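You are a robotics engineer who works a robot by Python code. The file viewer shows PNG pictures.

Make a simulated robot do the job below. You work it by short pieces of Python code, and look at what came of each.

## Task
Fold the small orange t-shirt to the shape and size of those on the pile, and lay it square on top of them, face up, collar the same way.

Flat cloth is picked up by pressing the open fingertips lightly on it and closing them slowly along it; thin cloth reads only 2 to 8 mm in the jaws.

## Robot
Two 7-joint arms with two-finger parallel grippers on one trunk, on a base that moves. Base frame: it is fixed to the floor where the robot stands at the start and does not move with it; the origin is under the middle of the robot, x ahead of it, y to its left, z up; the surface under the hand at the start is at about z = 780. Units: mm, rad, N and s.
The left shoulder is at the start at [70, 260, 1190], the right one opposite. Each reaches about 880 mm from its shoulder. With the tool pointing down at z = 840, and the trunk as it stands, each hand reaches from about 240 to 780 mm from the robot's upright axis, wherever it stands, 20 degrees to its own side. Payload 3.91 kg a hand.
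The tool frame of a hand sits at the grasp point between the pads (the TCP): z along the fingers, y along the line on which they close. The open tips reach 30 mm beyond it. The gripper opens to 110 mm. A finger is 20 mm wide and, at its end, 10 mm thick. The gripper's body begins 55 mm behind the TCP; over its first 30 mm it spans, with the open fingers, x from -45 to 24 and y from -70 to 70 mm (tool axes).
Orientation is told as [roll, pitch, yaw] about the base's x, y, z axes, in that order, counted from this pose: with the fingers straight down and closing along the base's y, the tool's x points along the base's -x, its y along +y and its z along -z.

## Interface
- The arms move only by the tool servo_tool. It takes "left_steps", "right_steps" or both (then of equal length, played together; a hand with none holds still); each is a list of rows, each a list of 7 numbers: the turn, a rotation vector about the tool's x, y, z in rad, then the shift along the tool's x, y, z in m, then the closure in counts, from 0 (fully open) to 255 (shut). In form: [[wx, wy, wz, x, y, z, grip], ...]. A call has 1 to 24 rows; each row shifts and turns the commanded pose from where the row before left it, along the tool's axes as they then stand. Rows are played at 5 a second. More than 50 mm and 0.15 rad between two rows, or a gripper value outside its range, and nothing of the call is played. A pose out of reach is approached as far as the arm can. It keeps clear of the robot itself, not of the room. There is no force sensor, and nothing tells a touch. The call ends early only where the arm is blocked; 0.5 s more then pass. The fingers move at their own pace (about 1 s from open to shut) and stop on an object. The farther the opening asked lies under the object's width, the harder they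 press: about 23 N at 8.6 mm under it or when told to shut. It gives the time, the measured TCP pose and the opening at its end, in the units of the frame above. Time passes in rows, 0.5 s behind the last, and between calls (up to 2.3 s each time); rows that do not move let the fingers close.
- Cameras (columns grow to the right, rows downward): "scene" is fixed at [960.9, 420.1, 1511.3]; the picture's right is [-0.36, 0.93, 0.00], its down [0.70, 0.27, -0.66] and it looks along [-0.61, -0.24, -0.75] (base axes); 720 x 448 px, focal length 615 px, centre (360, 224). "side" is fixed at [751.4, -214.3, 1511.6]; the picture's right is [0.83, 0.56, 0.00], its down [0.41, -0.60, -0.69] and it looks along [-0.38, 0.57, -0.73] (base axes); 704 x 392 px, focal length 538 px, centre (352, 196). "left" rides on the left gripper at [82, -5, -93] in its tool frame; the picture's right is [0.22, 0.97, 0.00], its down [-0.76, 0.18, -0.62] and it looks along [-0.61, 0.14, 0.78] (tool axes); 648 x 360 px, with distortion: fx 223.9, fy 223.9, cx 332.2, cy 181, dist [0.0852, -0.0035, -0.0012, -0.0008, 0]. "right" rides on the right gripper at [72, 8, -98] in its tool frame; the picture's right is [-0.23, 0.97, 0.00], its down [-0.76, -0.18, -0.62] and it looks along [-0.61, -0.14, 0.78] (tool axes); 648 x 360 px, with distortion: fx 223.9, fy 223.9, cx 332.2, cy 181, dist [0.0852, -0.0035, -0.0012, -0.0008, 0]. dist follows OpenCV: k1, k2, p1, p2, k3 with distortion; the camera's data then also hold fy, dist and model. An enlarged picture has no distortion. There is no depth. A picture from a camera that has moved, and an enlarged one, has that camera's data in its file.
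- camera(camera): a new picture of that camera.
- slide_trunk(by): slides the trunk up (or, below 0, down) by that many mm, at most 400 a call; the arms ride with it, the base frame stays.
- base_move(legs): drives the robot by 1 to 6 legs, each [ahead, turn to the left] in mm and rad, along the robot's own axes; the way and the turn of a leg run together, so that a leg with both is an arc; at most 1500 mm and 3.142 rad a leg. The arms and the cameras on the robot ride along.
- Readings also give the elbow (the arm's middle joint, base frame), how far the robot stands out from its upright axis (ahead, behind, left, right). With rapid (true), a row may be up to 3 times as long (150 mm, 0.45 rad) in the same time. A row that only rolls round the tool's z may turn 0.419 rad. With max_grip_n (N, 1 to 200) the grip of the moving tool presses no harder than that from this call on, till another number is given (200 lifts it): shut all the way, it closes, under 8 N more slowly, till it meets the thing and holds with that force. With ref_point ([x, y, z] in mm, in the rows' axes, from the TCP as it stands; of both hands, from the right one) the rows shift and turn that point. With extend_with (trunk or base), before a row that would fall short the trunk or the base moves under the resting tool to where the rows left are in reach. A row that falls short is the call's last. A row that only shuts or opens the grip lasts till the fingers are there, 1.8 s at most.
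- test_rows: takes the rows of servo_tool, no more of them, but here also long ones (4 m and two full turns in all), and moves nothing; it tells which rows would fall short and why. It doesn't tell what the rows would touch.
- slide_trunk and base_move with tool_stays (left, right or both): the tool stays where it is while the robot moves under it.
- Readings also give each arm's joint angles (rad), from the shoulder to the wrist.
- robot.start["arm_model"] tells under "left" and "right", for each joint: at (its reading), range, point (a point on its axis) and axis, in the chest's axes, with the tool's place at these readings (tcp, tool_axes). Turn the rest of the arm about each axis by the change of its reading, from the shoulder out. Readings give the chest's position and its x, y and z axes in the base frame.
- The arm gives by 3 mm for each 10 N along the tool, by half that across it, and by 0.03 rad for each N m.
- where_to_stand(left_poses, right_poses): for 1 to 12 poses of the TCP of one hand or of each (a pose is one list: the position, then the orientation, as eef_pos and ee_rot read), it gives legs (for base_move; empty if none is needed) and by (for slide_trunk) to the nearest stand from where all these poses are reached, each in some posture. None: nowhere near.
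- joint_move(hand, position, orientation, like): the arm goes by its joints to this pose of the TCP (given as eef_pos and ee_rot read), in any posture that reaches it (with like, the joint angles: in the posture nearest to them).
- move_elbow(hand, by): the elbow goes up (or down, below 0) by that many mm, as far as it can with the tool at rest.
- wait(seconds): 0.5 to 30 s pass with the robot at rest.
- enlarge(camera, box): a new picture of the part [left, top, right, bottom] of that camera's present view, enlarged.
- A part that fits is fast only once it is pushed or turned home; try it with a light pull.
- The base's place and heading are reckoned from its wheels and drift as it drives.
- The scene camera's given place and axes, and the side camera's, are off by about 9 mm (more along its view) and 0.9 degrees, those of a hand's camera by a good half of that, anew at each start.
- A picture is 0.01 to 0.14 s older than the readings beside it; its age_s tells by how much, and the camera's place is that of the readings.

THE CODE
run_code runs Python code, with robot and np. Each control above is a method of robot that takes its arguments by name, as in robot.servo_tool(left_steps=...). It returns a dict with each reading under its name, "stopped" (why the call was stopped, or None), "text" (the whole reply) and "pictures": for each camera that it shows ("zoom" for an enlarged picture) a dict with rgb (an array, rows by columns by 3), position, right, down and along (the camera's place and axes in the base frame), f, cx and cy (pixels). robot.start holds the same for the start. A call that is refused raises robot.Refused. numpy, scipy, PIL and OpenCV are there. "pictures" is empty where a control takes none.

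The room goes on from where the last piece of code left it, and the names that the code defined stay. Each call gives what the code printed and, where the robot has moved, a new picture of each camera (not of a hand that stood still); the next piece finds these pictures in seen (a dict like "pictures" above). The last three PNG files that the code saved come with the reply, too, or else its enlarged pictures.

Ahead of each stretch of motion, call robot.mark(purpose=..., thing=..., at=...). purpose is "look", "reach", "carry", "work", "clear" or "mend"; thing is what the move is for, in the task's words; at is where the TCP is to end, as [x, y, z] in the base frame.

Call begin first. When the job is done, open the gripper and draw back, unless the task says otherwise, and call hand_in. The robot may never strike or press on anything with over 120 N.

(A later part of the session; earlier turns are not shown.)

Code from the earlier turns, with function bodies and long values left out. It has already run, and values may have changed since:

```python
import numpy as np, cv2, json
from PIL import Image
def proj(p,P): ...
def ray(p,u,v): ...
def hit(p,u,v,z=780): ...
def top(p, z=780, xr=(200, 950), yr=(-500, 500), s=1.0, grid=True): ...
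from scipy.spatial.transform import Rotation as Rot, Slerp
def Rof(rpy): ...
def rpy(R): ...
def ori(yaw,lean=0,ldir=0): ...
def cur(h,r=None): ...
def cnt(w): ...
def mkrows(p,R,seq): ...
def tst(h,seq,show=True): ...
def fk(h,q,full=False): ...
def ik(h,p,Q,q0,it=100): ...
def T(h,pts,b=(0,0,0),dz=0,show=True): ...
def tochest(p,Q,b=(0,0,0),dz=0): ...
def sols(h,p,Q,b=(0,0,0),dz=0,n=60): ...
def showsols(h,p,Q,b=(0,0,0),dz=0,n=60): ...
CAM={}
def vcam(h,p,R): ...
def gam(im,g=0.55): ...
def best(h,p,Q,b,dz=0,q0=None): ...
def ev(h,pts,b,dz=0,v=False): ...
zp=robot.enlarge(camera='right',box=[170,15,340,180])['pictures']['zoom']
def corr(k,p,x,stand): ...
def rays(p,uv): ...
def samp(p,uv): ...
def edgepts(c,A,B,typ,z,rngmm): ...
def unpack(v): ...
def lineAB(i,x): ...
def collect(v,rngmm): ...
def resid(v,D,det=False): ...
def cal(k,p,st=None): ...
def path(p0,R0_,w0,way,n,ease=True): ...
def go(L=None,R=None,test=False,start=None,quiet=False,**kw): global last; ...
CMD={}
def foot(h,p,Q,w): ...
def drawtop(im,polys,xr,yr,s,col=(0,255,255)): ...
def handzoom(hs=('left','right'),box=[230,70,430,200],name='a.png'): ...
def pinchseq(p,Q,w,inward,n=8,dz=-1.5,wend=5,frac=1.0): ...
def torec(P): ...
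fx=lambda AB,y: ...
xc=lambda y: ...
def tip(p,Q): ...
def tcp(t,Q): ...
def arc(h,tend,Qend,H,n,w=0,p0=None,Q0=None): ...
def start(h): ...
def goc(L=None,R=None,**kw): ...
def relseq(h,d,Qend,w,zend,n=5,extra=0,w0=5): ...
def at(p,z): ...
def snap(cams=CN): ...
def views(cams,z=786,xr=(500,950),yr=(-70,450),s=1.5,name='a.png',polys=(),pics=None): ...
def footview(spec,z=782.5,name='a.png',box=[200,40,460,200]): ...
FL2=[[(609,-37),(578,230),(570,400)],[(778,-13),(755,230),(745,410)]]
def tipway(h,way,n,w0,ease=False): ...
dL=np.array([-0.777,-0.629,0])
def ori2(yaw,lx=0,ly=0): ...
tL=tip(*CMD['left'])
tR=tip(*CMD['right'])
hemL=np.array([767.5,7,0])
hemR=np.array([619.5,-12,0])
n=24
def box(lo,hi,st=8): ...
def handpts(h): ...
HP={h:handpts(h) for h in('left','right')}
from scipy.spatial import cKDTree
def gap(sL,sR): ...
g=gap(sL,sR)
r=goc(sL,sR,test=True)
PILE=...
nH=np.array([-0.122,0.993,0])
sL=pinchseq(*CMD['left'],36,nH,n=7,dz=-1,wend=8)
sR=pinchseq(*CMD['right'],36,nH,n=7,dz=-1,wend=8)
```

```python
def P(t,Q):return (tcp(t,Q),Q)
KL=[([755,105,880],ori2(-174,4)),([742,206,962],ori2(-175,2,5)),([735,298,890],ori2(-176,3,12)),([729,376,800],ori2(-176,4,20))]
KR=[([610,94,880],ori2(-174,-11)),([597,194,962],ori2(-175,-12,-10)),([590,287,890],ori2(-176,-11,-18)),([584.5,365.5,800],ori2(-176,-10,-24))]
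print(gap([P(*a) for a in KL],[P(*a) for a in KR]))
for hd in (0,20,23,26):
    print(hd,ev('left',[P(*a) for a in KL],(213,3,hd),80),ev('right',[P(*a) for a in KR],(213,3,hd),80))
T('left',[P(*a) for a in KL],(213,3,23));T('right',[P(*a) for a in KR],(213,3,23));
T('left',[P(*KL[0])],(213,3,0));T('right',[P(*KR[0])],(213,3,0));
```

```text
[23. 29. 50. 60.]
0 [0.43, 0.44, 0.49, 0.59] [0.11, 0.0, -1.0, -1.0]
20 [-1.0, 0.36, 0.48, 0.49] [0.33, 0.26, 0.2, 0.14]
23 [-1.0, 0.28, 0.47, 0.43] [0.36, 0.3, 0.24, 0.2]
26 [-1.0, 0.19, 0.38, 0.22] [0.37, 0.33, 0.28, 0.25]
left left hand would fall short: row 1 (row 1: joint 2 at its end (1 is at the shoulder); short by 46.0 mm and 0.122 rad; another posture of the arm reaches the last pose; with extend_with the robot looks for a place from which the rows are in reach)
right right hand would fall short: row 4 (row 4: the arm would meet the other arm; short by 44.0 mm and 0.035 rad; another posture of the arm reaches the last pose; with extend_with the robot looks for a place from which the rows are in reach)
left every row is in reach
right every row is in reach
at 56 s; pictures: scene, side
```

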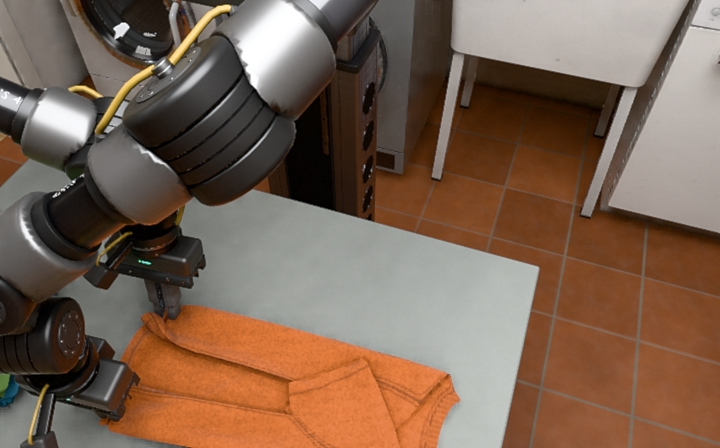

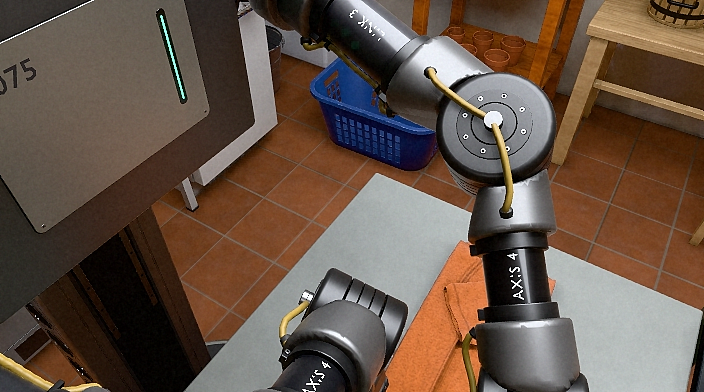

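```python
KL=[([746,178,940],ori2(-175,2,5))];KR=[([601,166,940],ori2(-175,-12,-14))]
for hd in (0,11,22):print(hd,ev('left',[P(*a) for a in KL],(213,3,hd),80),ev('right',[P(*a) for a in KR],(213,3,hd),80))
sL=tipway('left',[(0.15,[763,34,805],ori2(-173,5),0),(0.55,[755,100,876],ori2(-174,4,2),0),(1,*KL[0],0)],12,0,True)
sR=tipway('right',[(0.15,[618,21,805],ori2(-173,-10),0),(0.55,[610,88,876],ori2(-174,-11,-7),0),(1,*KR[0],0)],12,0,True)
print(gap(sL,sR));r=goc(sL,sR,test=True)
if 'every row' in r['text']:
    robot.mark(purpose='work',thing='fold the orange t-shirt in half, hem up to the collar',at=sL[-1][0].round().tolist())
    goc(sL,sR)
```

```text
0 [0.45] [0.11]
11 [0.46] [0.26]
22 [0.24] [0.38]
[23. 23. 22. 23. 23. 24. 25. 27. 29. 31. 32. 34.]
left rows 12 max step 26.9 0.014
right rows 12 max step 26.3 0.032
every row is in reach
t 58.9 stopped None
left at [747.3 181.6 969.8] err [ 0.5  0.9 -0.1] [-0.006  0.007 -0.001] w 5.2 q [1.759, 0.429, -2.035, 1.7, -1.086, 0.183, -0.215] chest z 1269.1
right at [595.1 158.1 968.5] err [-0.3 -0.3  0. ] [-0.002 -0.001  0.005] w 3.8 q [1.597, -0.3, -1.765, 1.728, -1.215, -0.288, 0.361] chest z 1269.1
at 59 s; pictures: scene, right, left, side
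```

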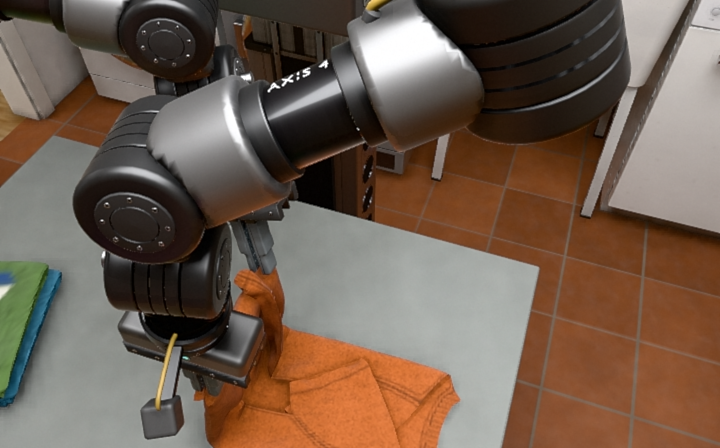

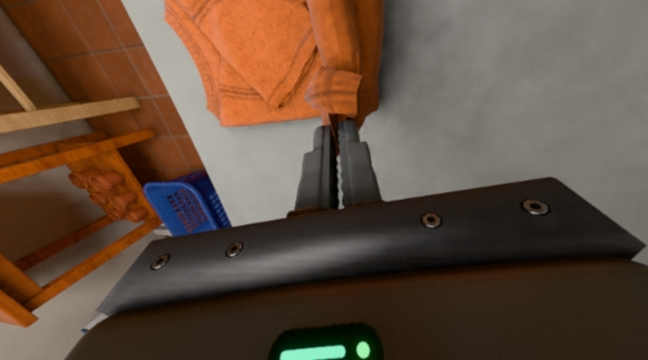

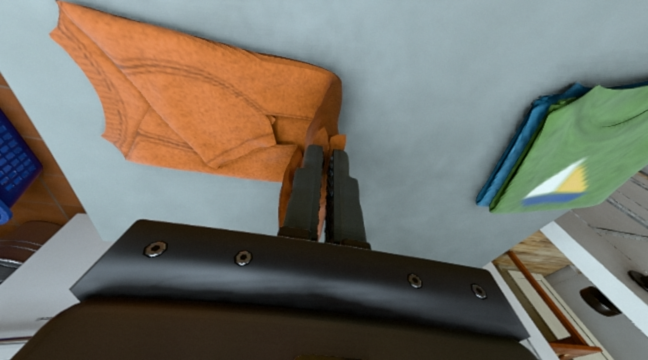

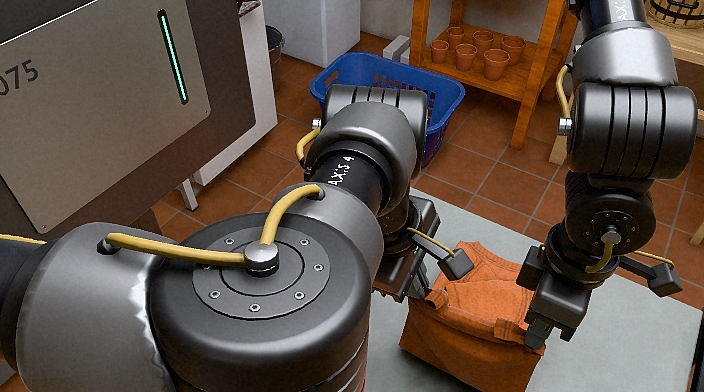

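```python
PILE.append(('left',cal('left',robot.enlarge(camera='left',box=[460,70,648,230])['pictures']['zoom'])))
a=robot.enlarge(camera='side',box=[390,265,570,392])['pictures']['zoom']
b_=robot.enlarge(camera='scene',box=[170,235,370,448])['pictures']['zoom']
Image.fromarray(np.vstack([a['rgb'],b_['rgb'][:,:704]])).resize((1056,1260),Image.BICUBIC).save('a.png')
handzoom(name='b.png',box=[240,30,440,180])
```

```text
at 59 s; pictures: a.png, b.png
```

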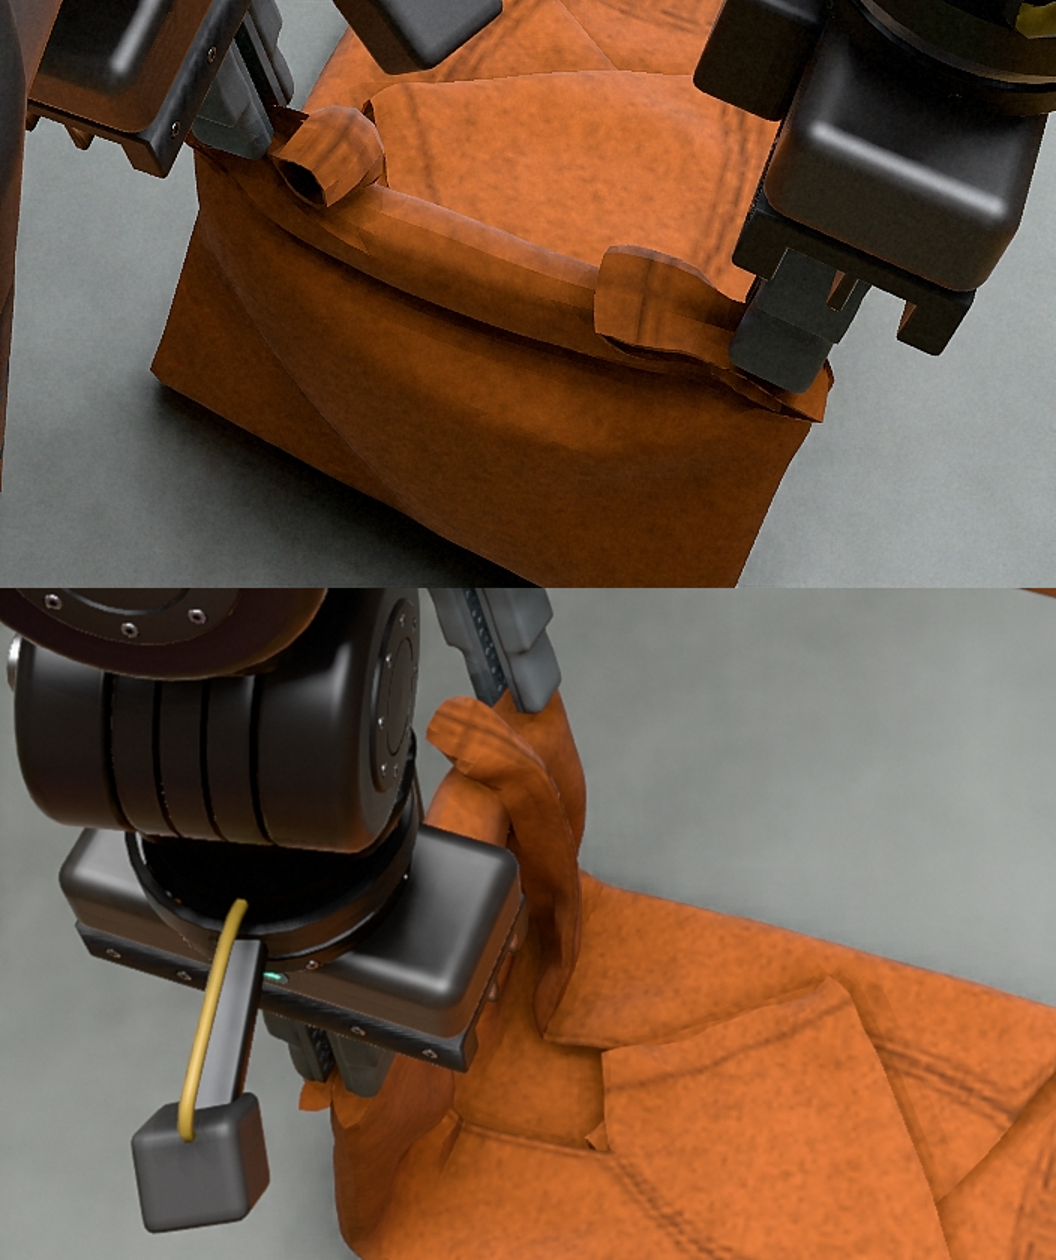

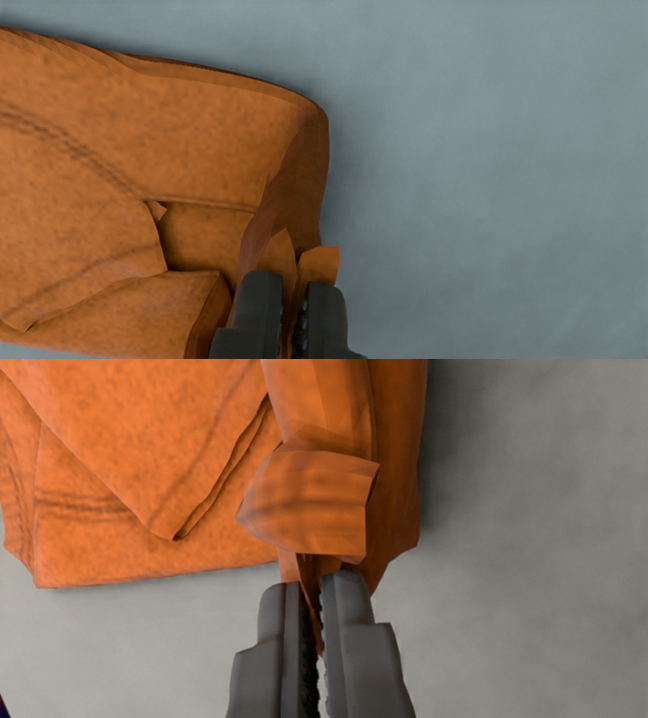

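```python
robot.mark(purpose='work',thing='fold the orange t-shirt in half, hem up to the collar',at=[747,181,970])
pre={h:cur(h) for h in('left','right')};preS=snap(['left','right'])
last=robot.base_move(legs=[[0,0.39]],tool_stays='both');print(last['text'])
for h in pre:print(h,cur(h)[0]-pre[h][0],Rot.from_matrix(cur(h)[1]@pre[h][1].T).as_rotvec().round(3))
postS=snap(['left','right'])
Image.fromarray(np.vstack([np.hstack([top(cal(k,s[k]),786,(540,850),(-200,480),1.3) for s in(preS,postS)]) for k in('left','right')])).save('a.png')
```

```text
time_s: 63.3
left_eef_pos: [748.4, 181.8, 969.4]
left_ee_rot: [0.089, -0.044, -3.06]
left_gripper_width: 5.2
left_joint angles: [1.719, -0.183, -2.084, 1.107, -1.08, 0.449, -0.522]
left_elbow: [555.0, 320.0, 1310.0]
right_eef_pos: [595.4, 158.1, 967.5]
right_ee_rot: [-0.248, 0.206, -3.098]
right_gripper_width: 3.8
right_joint angles: [1.614, 0.03, -1.813, 2.105, -1.321, -0.405, 0.805]
right_elbow: [722.0, -51.0, 1280.9]
trunk travel left (down, up): [-781.0, 159.0]
robot x, y, heading: [213.3, 3.5, 0.387]
stands out: [670.0, 280.0, 330.0, 320.0]
chest position: [214.7, 2.0, 1271.2]
chest axes: [[0.9251, 0.3798, -0.0003], [-0.3798, 0.9251, 0.0001], [0.0003, 0.0, 1.0]]
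left [ 1.1  0.2 -0.4] [ 0.004  0.002 -0.001]
right [ 0.3  0.  -1. ] [ 0.    -0.002  0.002]
at 63 s; pictures: scene, side, a.png
```

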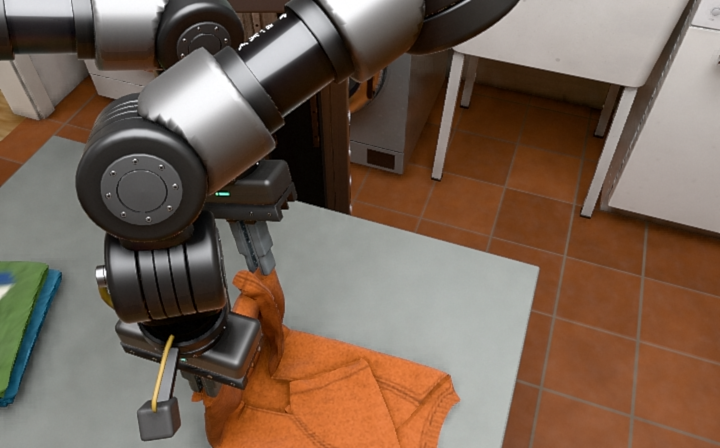

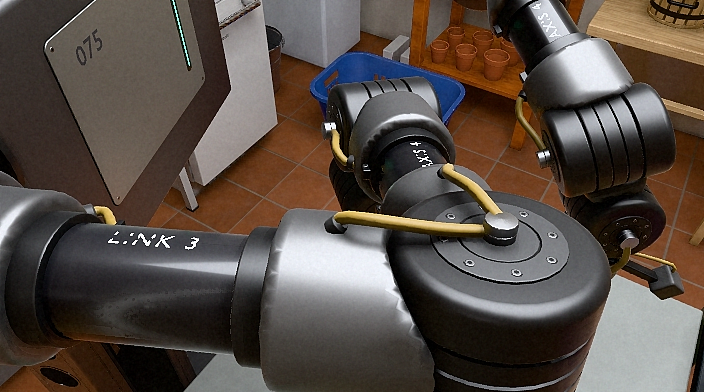

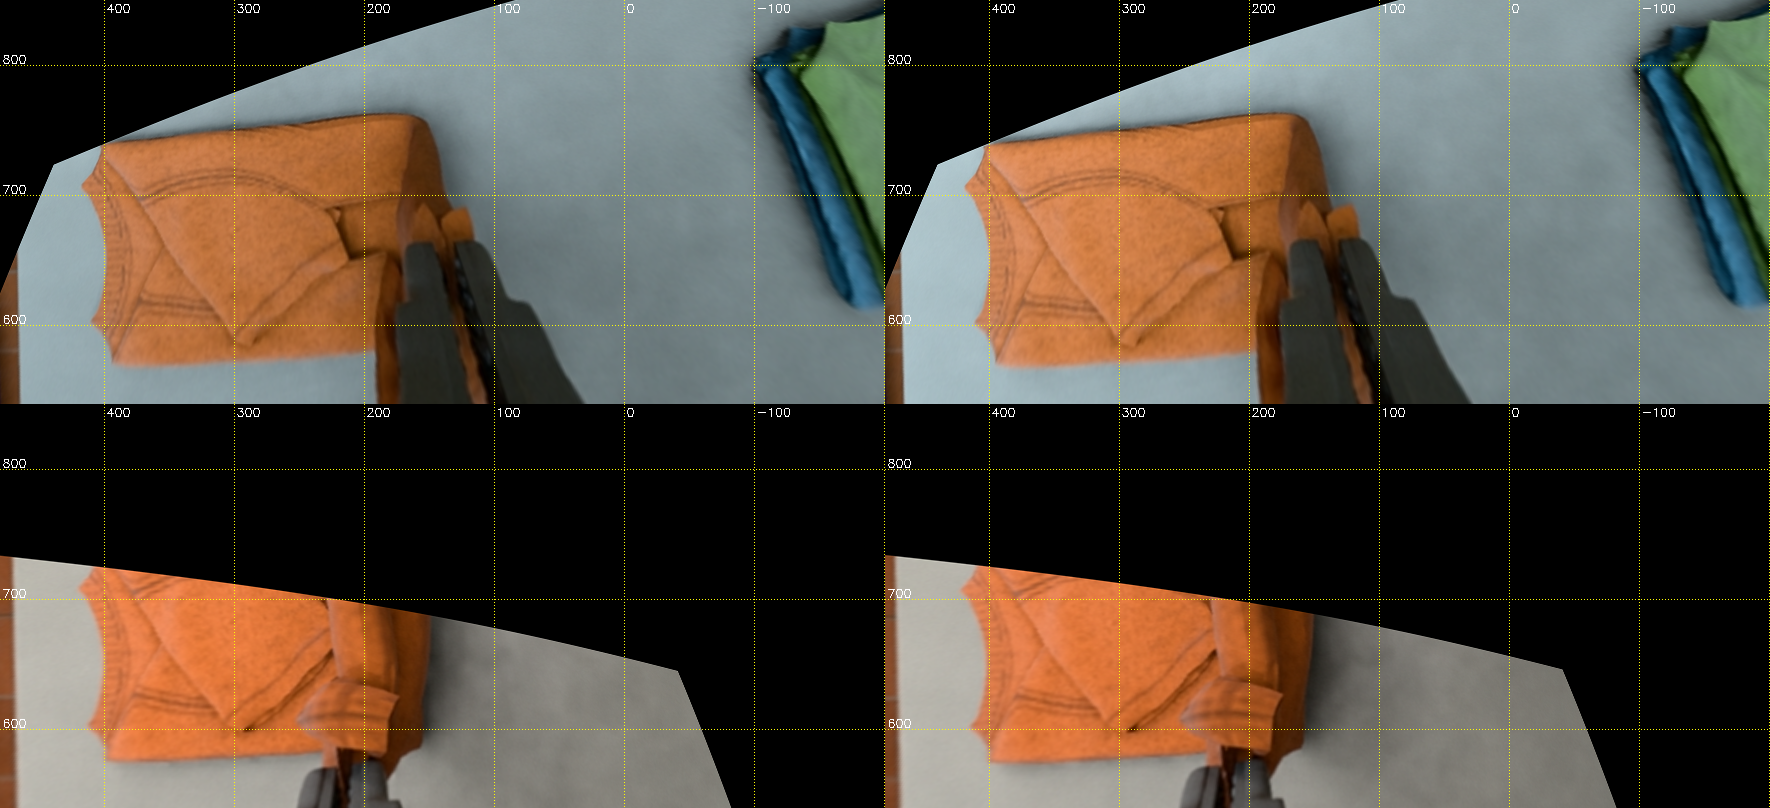

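```python
for h in('left','right'):CMD[h]=cur(h)
sL=tipway('left',[(0.22,[741,218,968],ori2(-175,2,7),0),(0.62,[735,303,897],ori2(-176,3,13),0),(1,[729,379,802],ori2(-176,4,20),0)],16,0,True)
sR=tipway('right',[(0.22,[596,206,968],ori2(-175,-12,-14),0),(0.62,[590,291,897],ori2(-176,-11,-17),0),(1,[584.5,368,802],ori2(-176,-10,-21),0)],16,0,True)
print(gap(sL,sR));r=goc(sL,sR,test=True)
if 'every row' in r['text']:
    robot.mark(purpose='work',thing='fold the orange t-shirt in half, hem up to the collar',at=sL[-1][0].round().tolist())
    goc(sL,sR)
    views(['scene','side','left','right'],z=790,xr=(520,830),yr=(120,480),s=2.3,name='a.png')
```

```text
[37. 37. 37. 37. 39. 42. 45. 49. 50. 51. 51. 53. 54. 55. 56. 57.]
left rows 16 max step 25.4 0.024
right rows 16 max step 24.8 0.014
every row is in reach
t 67.1 stopped None
left at [730.8 389.8 830. ] err [ 0.4  0.4 -0.1] [ 0.004 -0.002  0.001] w 5.2 q [1.429, 0.129, -2.288, 0.761, -0.78, 0.726, -1.007] chest z 1271.0
right at [580.2 357.  830.4] err [ 0.2 -0.1  0.8] [ 0.    -0.001 -0.   ] w 3.8 q [1.3, -0.353, -1.97, 1.155, -0.876, -0.379, 0.241] chest z 1271.0
at 67 s; pictures: scene, right, left, side, a.png
```

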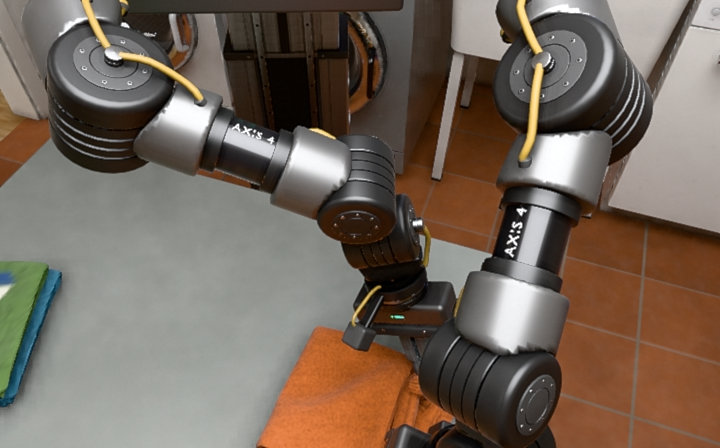

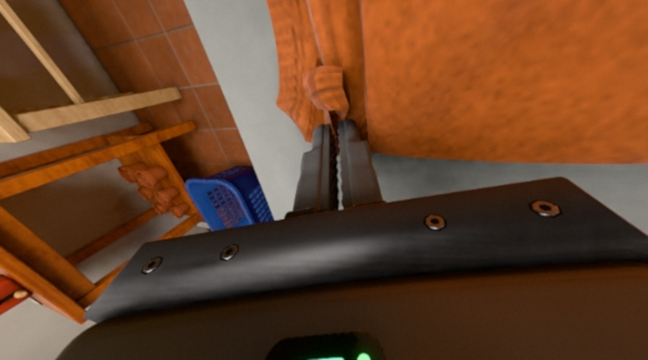

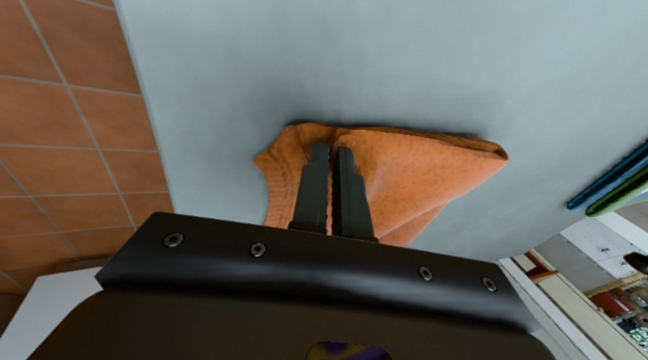

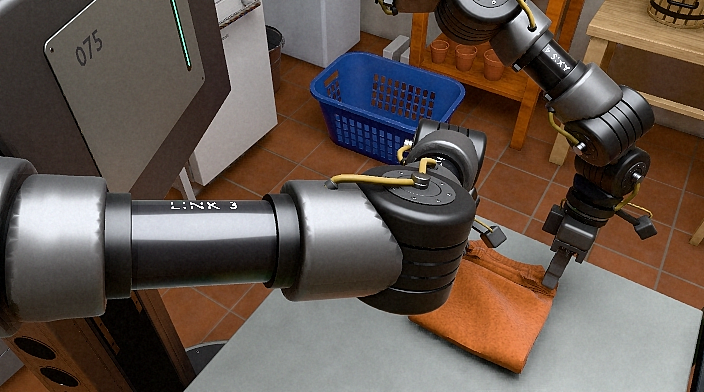

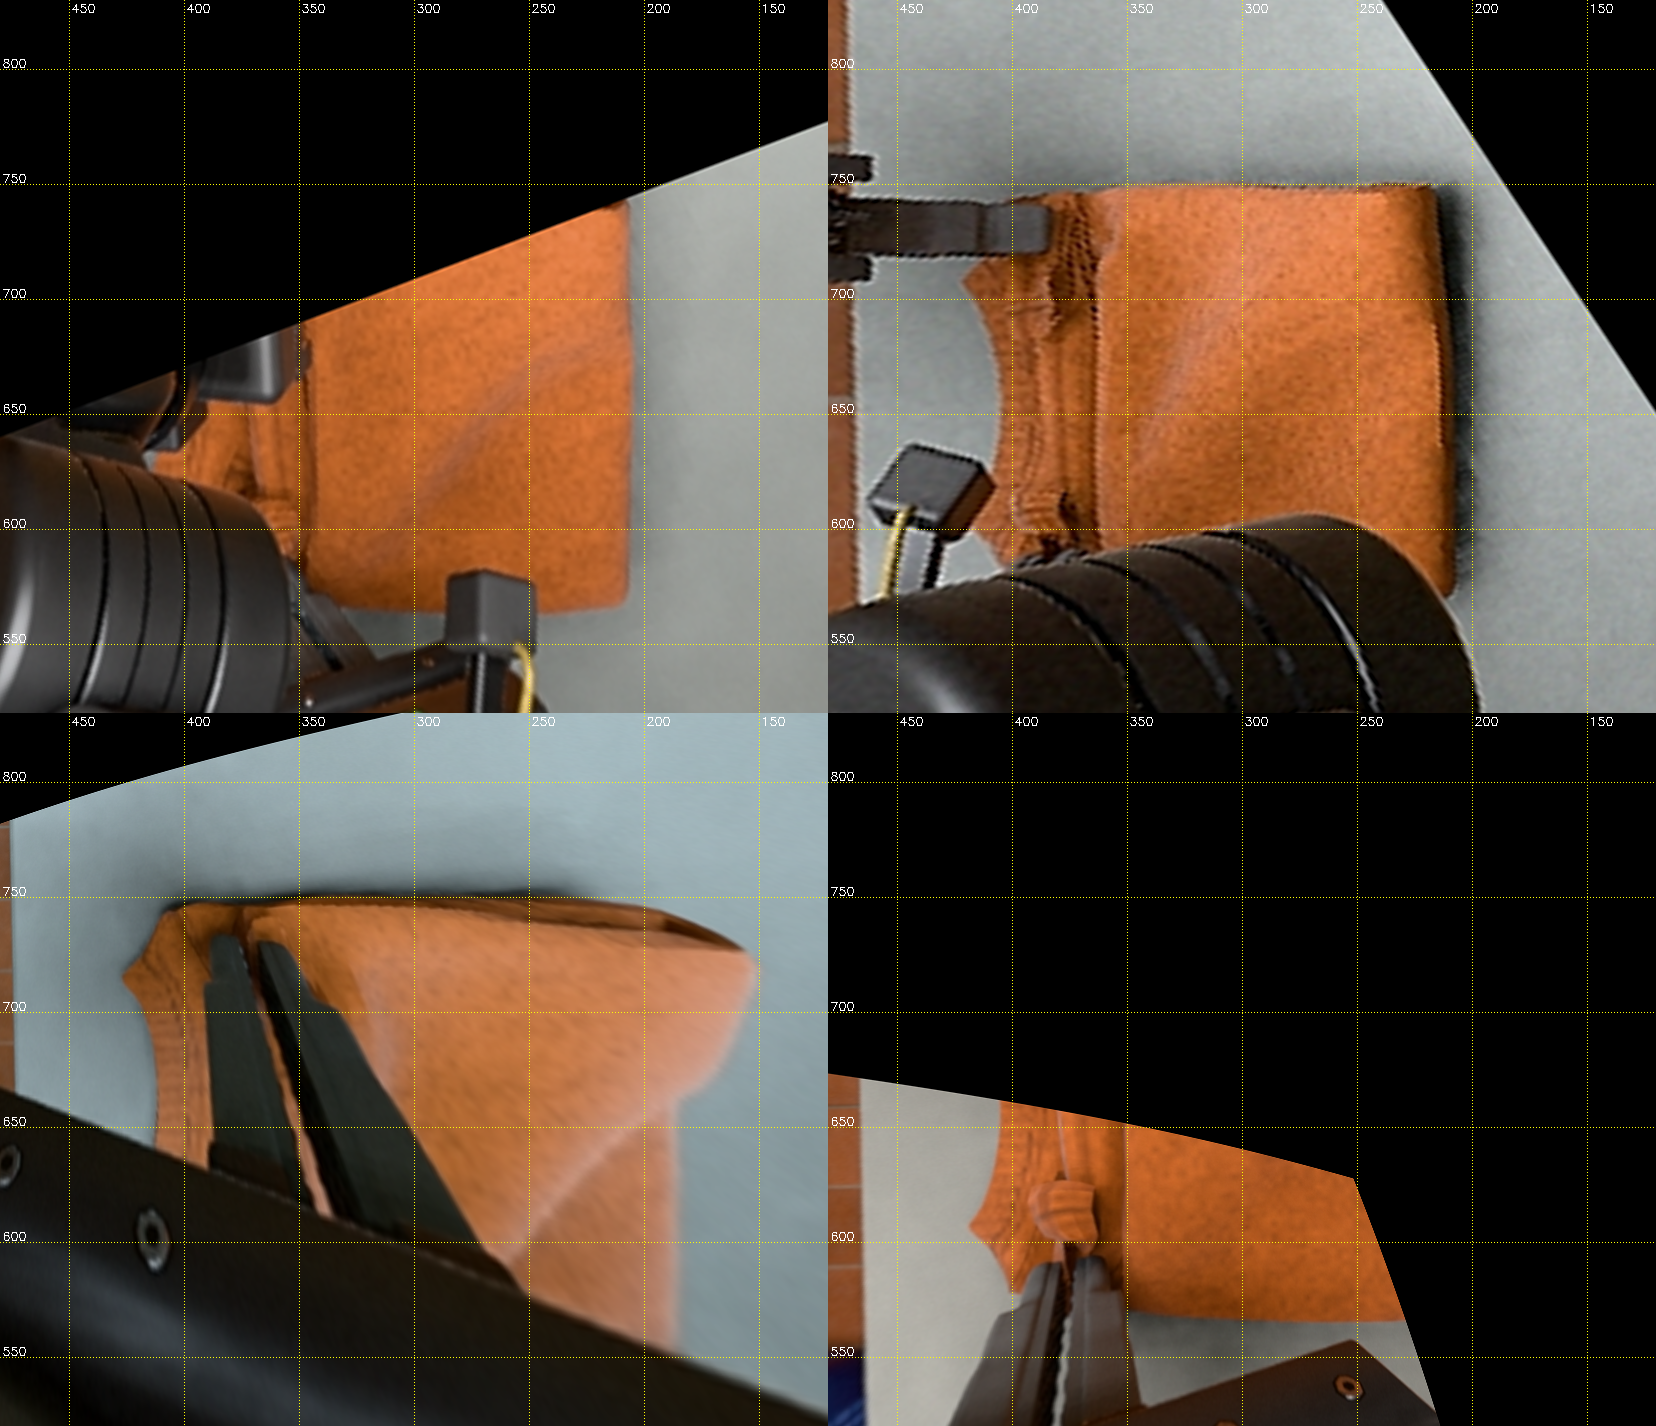

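```python
ims=[]
for z in (800,812):
    ims.append(np.hstack([top(c,z,(590,900),(-370,-80),2) for k,c in (PILE[2],PILE[0],PILE[3])]))
Image.fromarray(np.vstack(ims)).save('a.png')
Image.fromarray(np.vstack([PILE[0][1]['rgb'],PILE[3][1]['rgb']])).resize((1296,1436),Image.BICUBIC).save('b.png')
for k,c in PILE:print(c['position'].round(),c['rgb'].shape)
```

```text
[856.  33. 931.] (359, 648, 3)
[856.  33. 931.] (360, 648, 3)
[ 597.  -31. 1264.] (359, 648, 3)
[ 832.  211. 1065.] (359, 648, 3)
at 67 s; pictures: a.png, b.png
```

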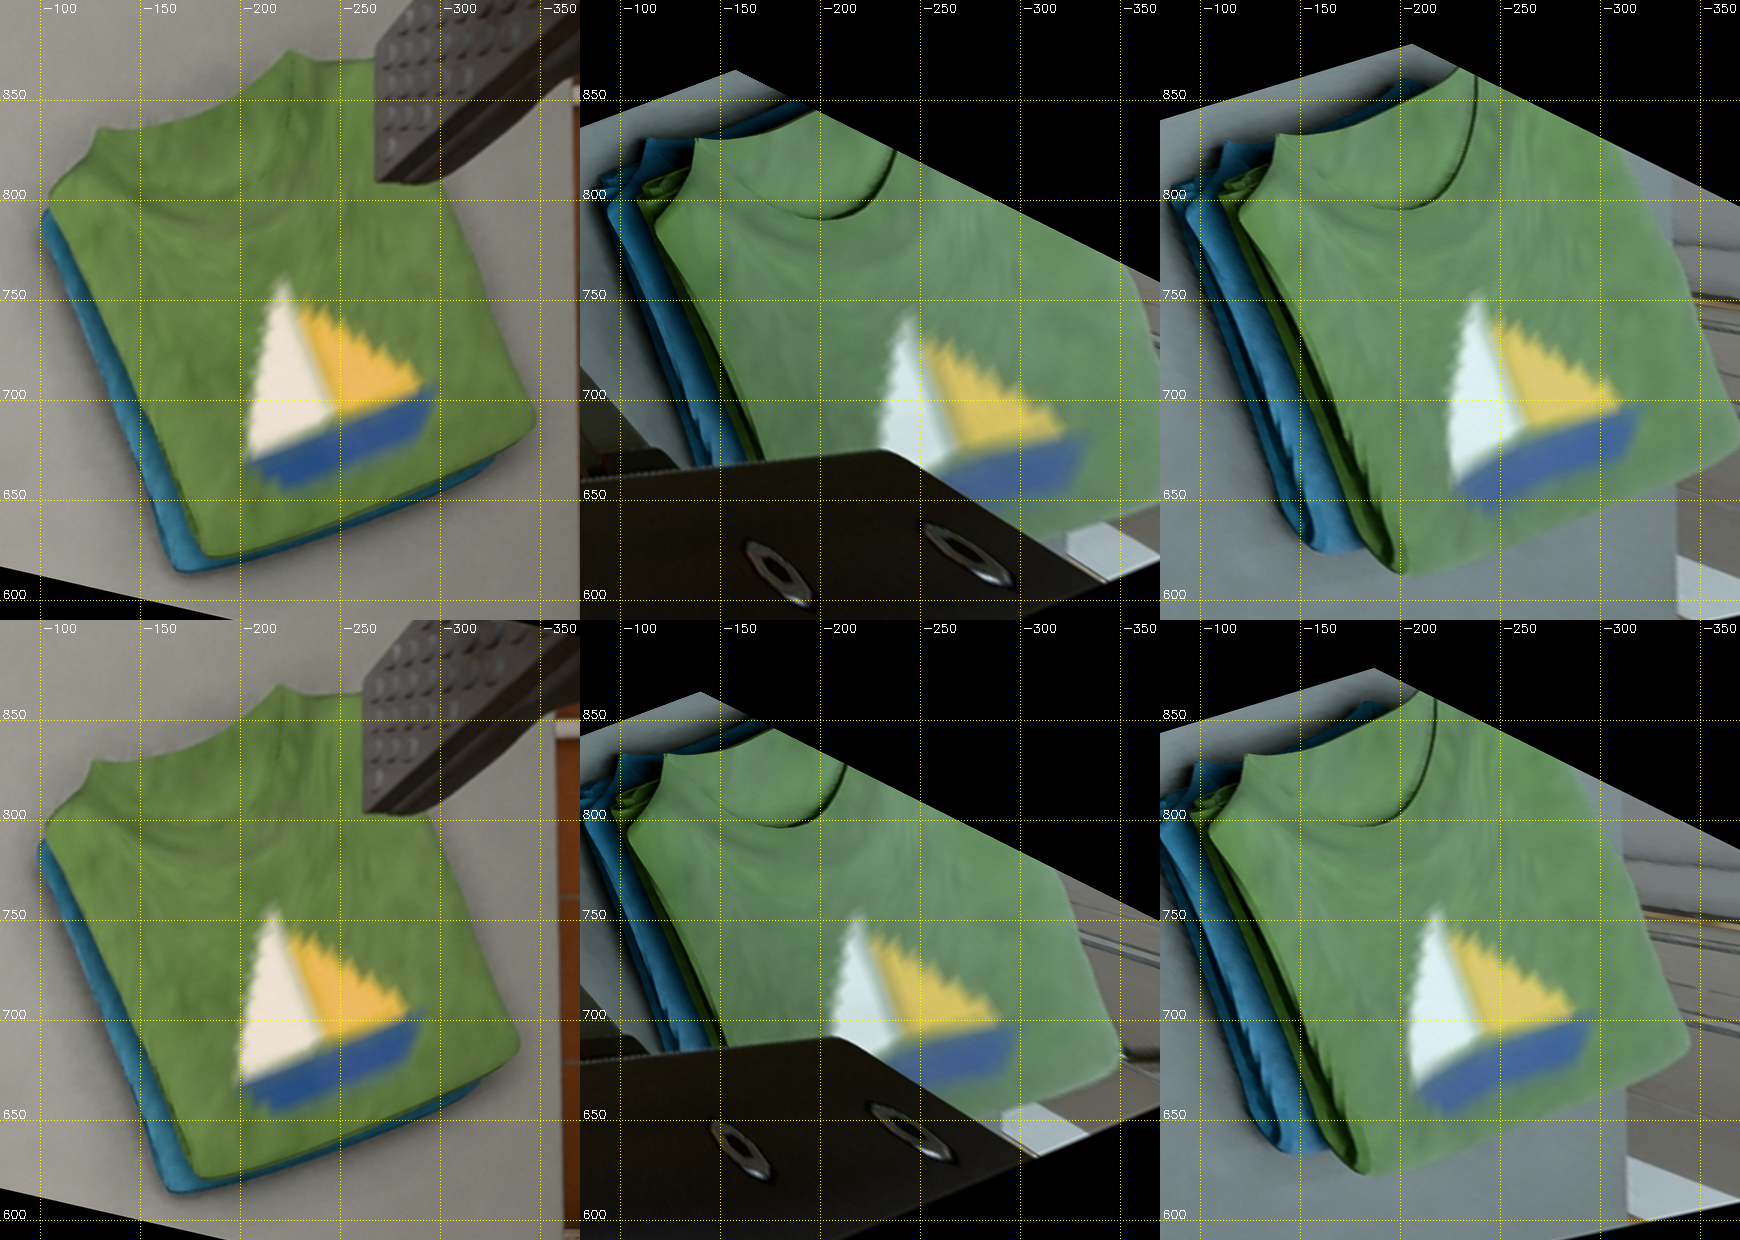

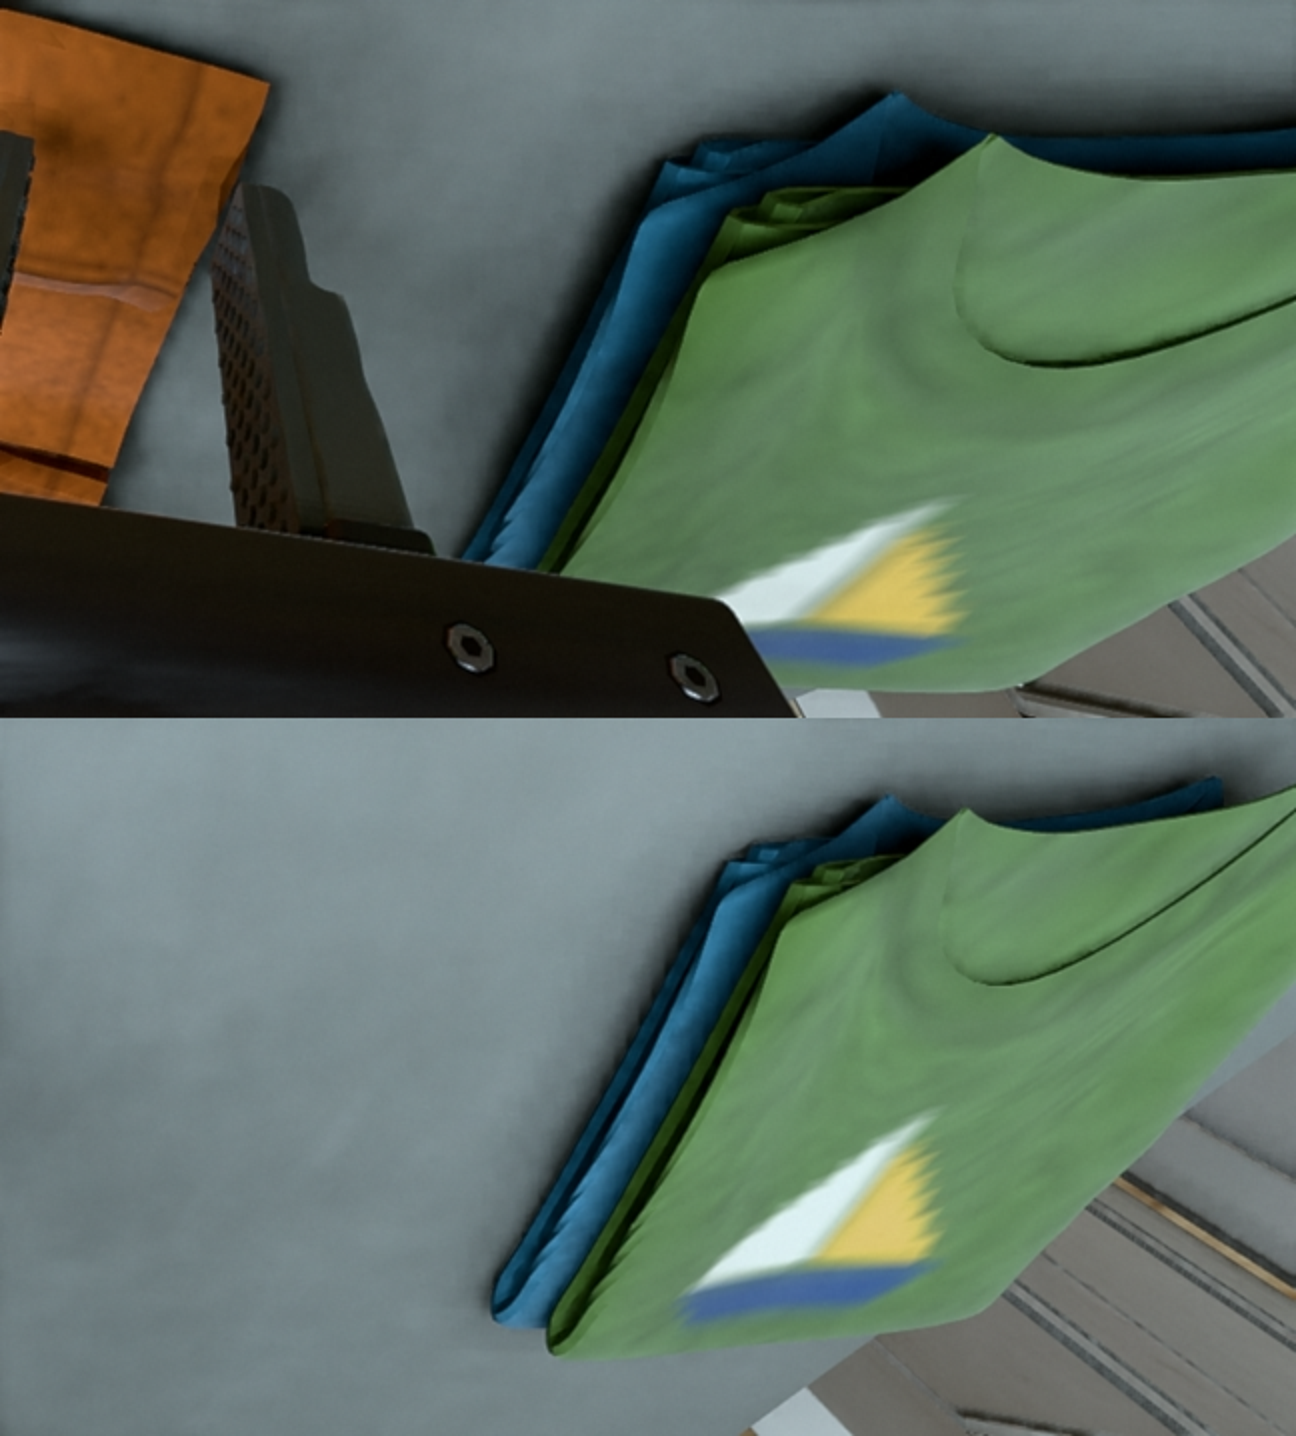

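```python
tL=tip(*CMD['left']);tR=tip(*CMD['right']);n=17
sL=tipway('left',[(1/n,tL+[0,2,0],ori2(-176,4,16),12),(4/n,tL+[-1,20,0],ori2(-176,4,0),36),(6/n,tL+[-1,24,28],ori2(-176,4,0),36),(11/n,[732,318,862],ori2(-177,4),36),(1,[736,223,835],ori2(-178,4),36)],n,0)
sR=tipway('right',[(1/n,tR+[0,2,0],ori2(-176,-10,-21),12),(4/n,tR+[-1,18,4],ori2(-176,-10,-24),34),(6/n,tR+[-1,20,32],ori2(-176,-10,-25),34),(11/n,[585,308,862],ori2(-177,-10,-13),36),(1,[587,219,835],ori2(-178,-9),36)],n,0)
print(gap(sL,sR));r=goc(sL,sR,test=True)
if 'every row' in r['text']:
    robot.mark(purpose='clear',thing='hem of the orange t-shirt',at=sL[5][0].round().tolist())
    goc(sL[:6],sR[:6])
    views(['scene','side','left','right'],z=795,xr=(520,830),yr=(120,480),s=2.3,name='a.png');handzoom(name='b.png',box=[220,20,460,200])
```

```text
[53. 50. 49. 43. 45. 46. 42. 39. 35. 31. 29. 26. 24. 22. 21. 21. 20.]
left rows 17 max step 23.0 0.093
right rows 17 max step 20.4 0.042
every row is in reach
t 68.7 stopped None
left at [729.4 402.9 859.9] err [-0.7 -0.2 -0. ] [ 0.002 -0.002  0.002] w 35.7 q [1.496, 0.079, -2.18, 0.853, -1.1, 0.361, -1.019] chest z 1270.8
right at [579.4 375.5 861.2] err [0.2 0.3 0.4] [-0.002  0.001 -0.002] w 34.4 q [1.339, -0.344, -1.923, 1.194, -0.859, -0.391, 0.253] chest z 1270.8
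at 69 s; pictures: scene, right, left, side, a.png, b.png
```

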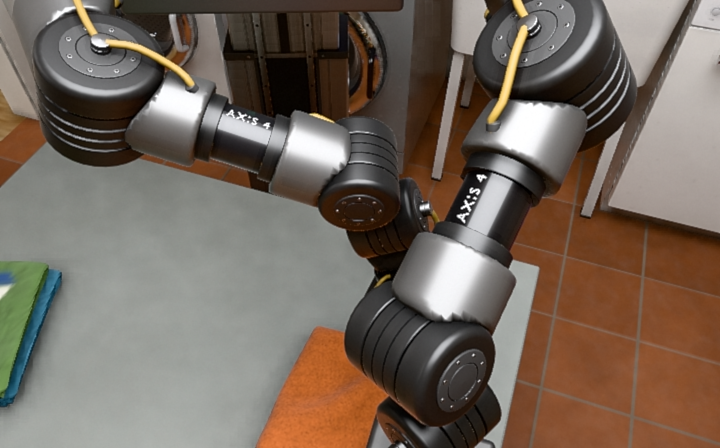

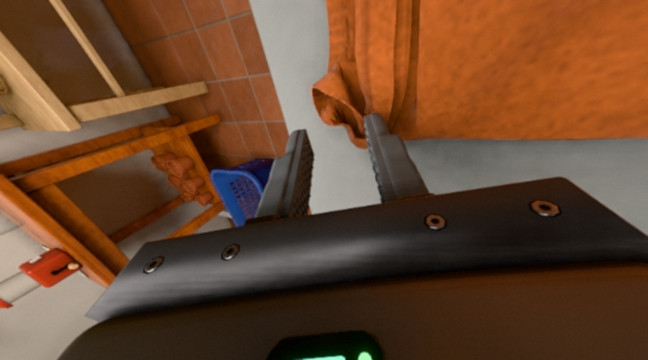

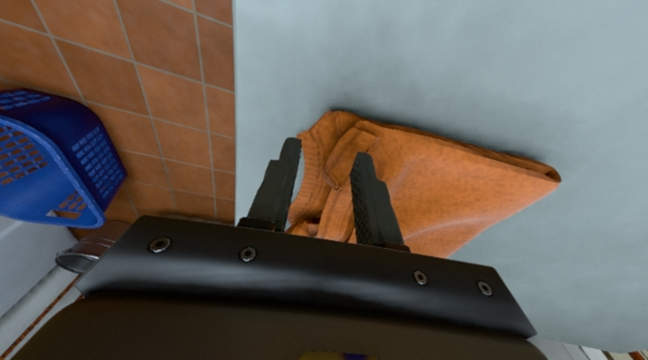

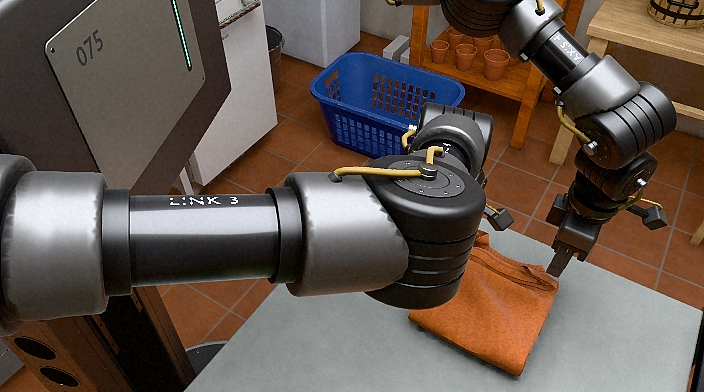

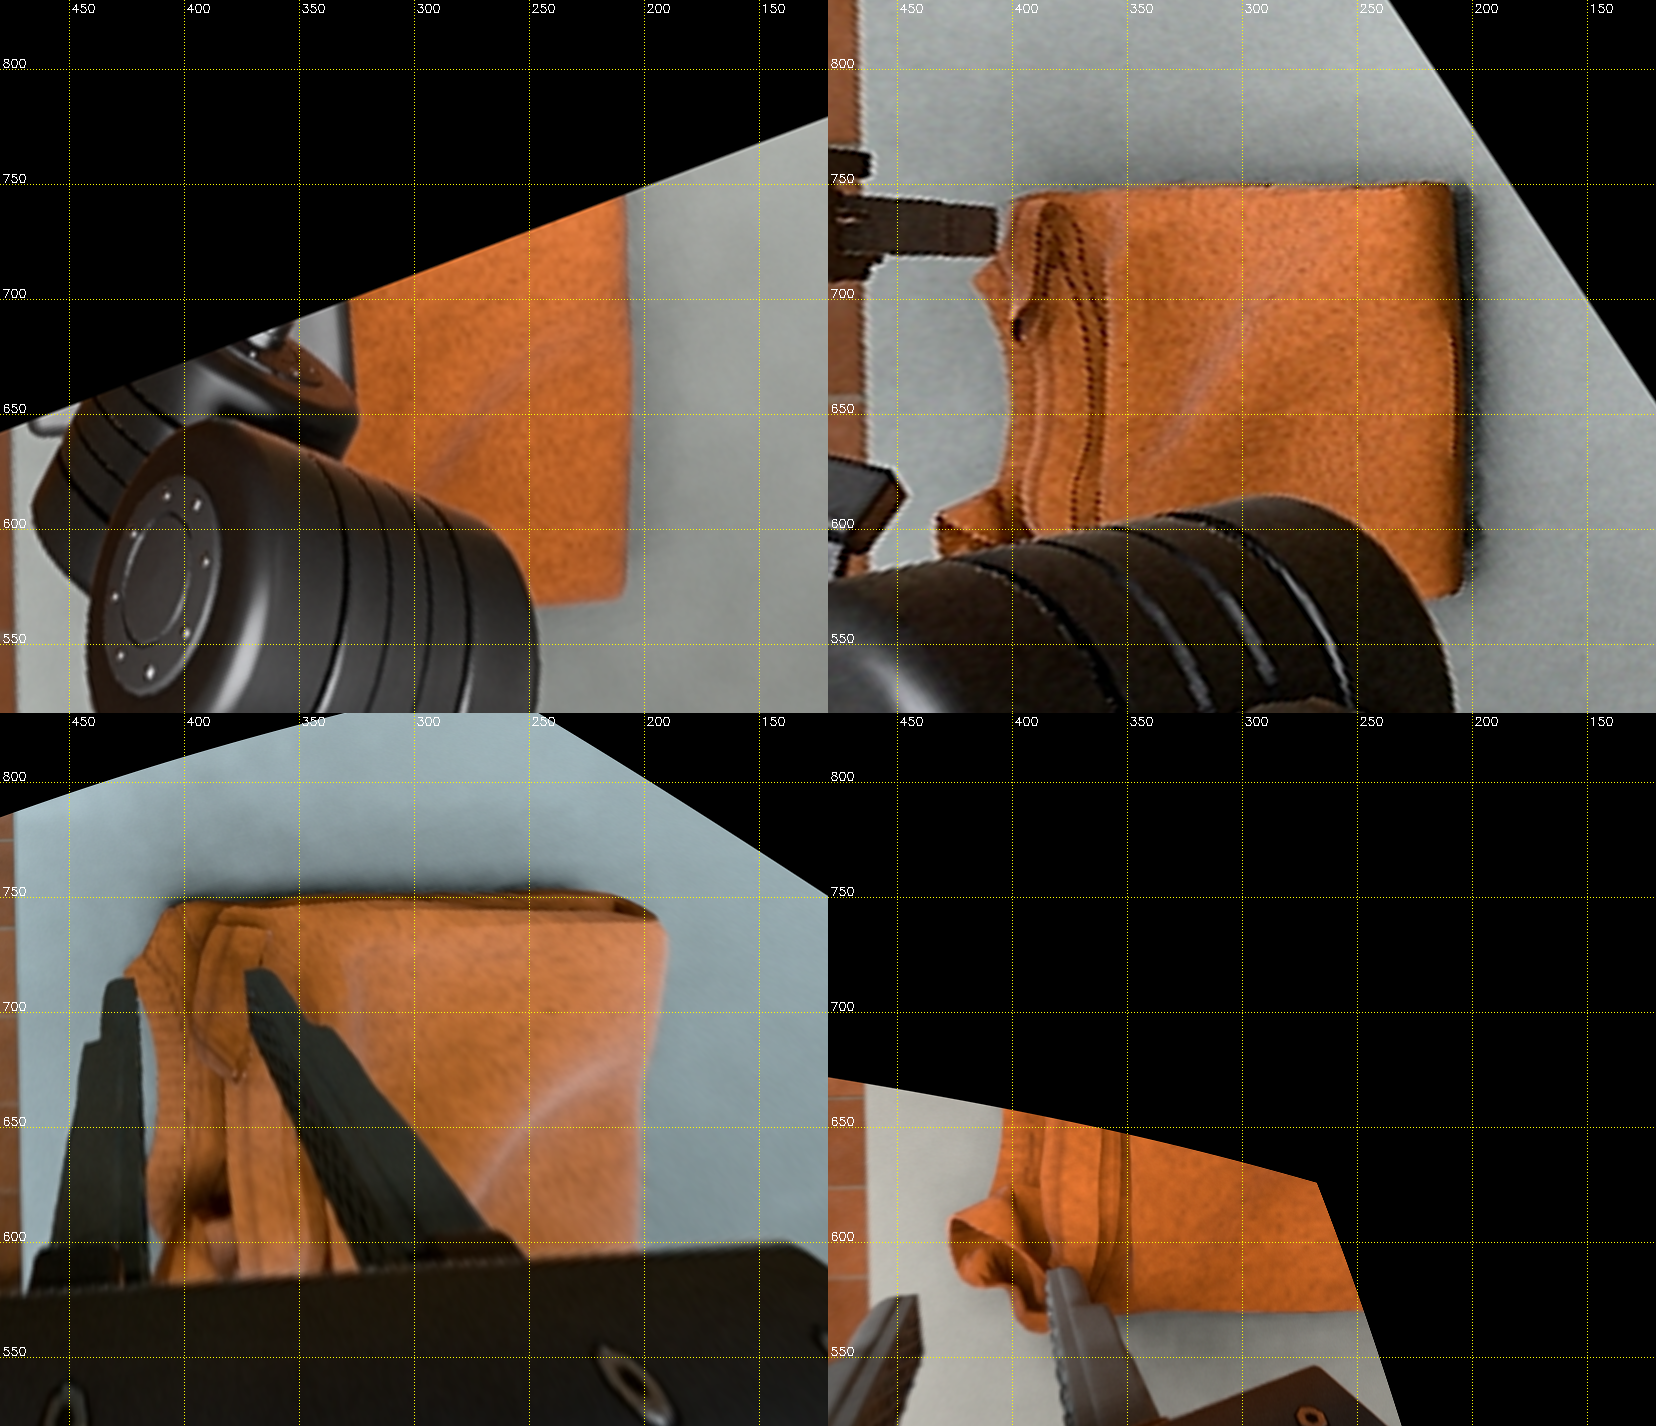

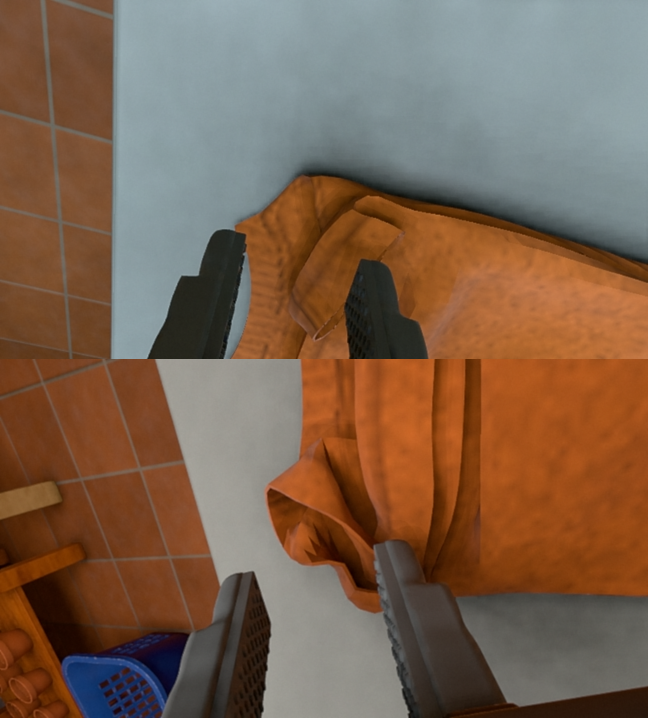

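```python
z=robot.enlarge(camera='right',box=[295,50,425,160])['pictures']['zoom']
Image.fromarray(gam(z['rgb'],0.8)).resize((1296,718),Image.BICUBIC).save('a.png')
z=robot.enlarge(camera='side',box=[455,220,575,300])['pictures']['zoom']
Image.fromarray(gam(z['rgb'],0.8)).resize((1408,784),Image.BICUBIC).save('b.png')
z=robot.enlarge(camera='left',box=[270,100,400,250])['pictures']['zoom']
Image.fromarray(gam(z['rgb'],0.7)).resize((1296,718),Image.BICUBIC).save('c.png')
```

```text
at 69 s; pictures: a.png, b.png, c.png
```

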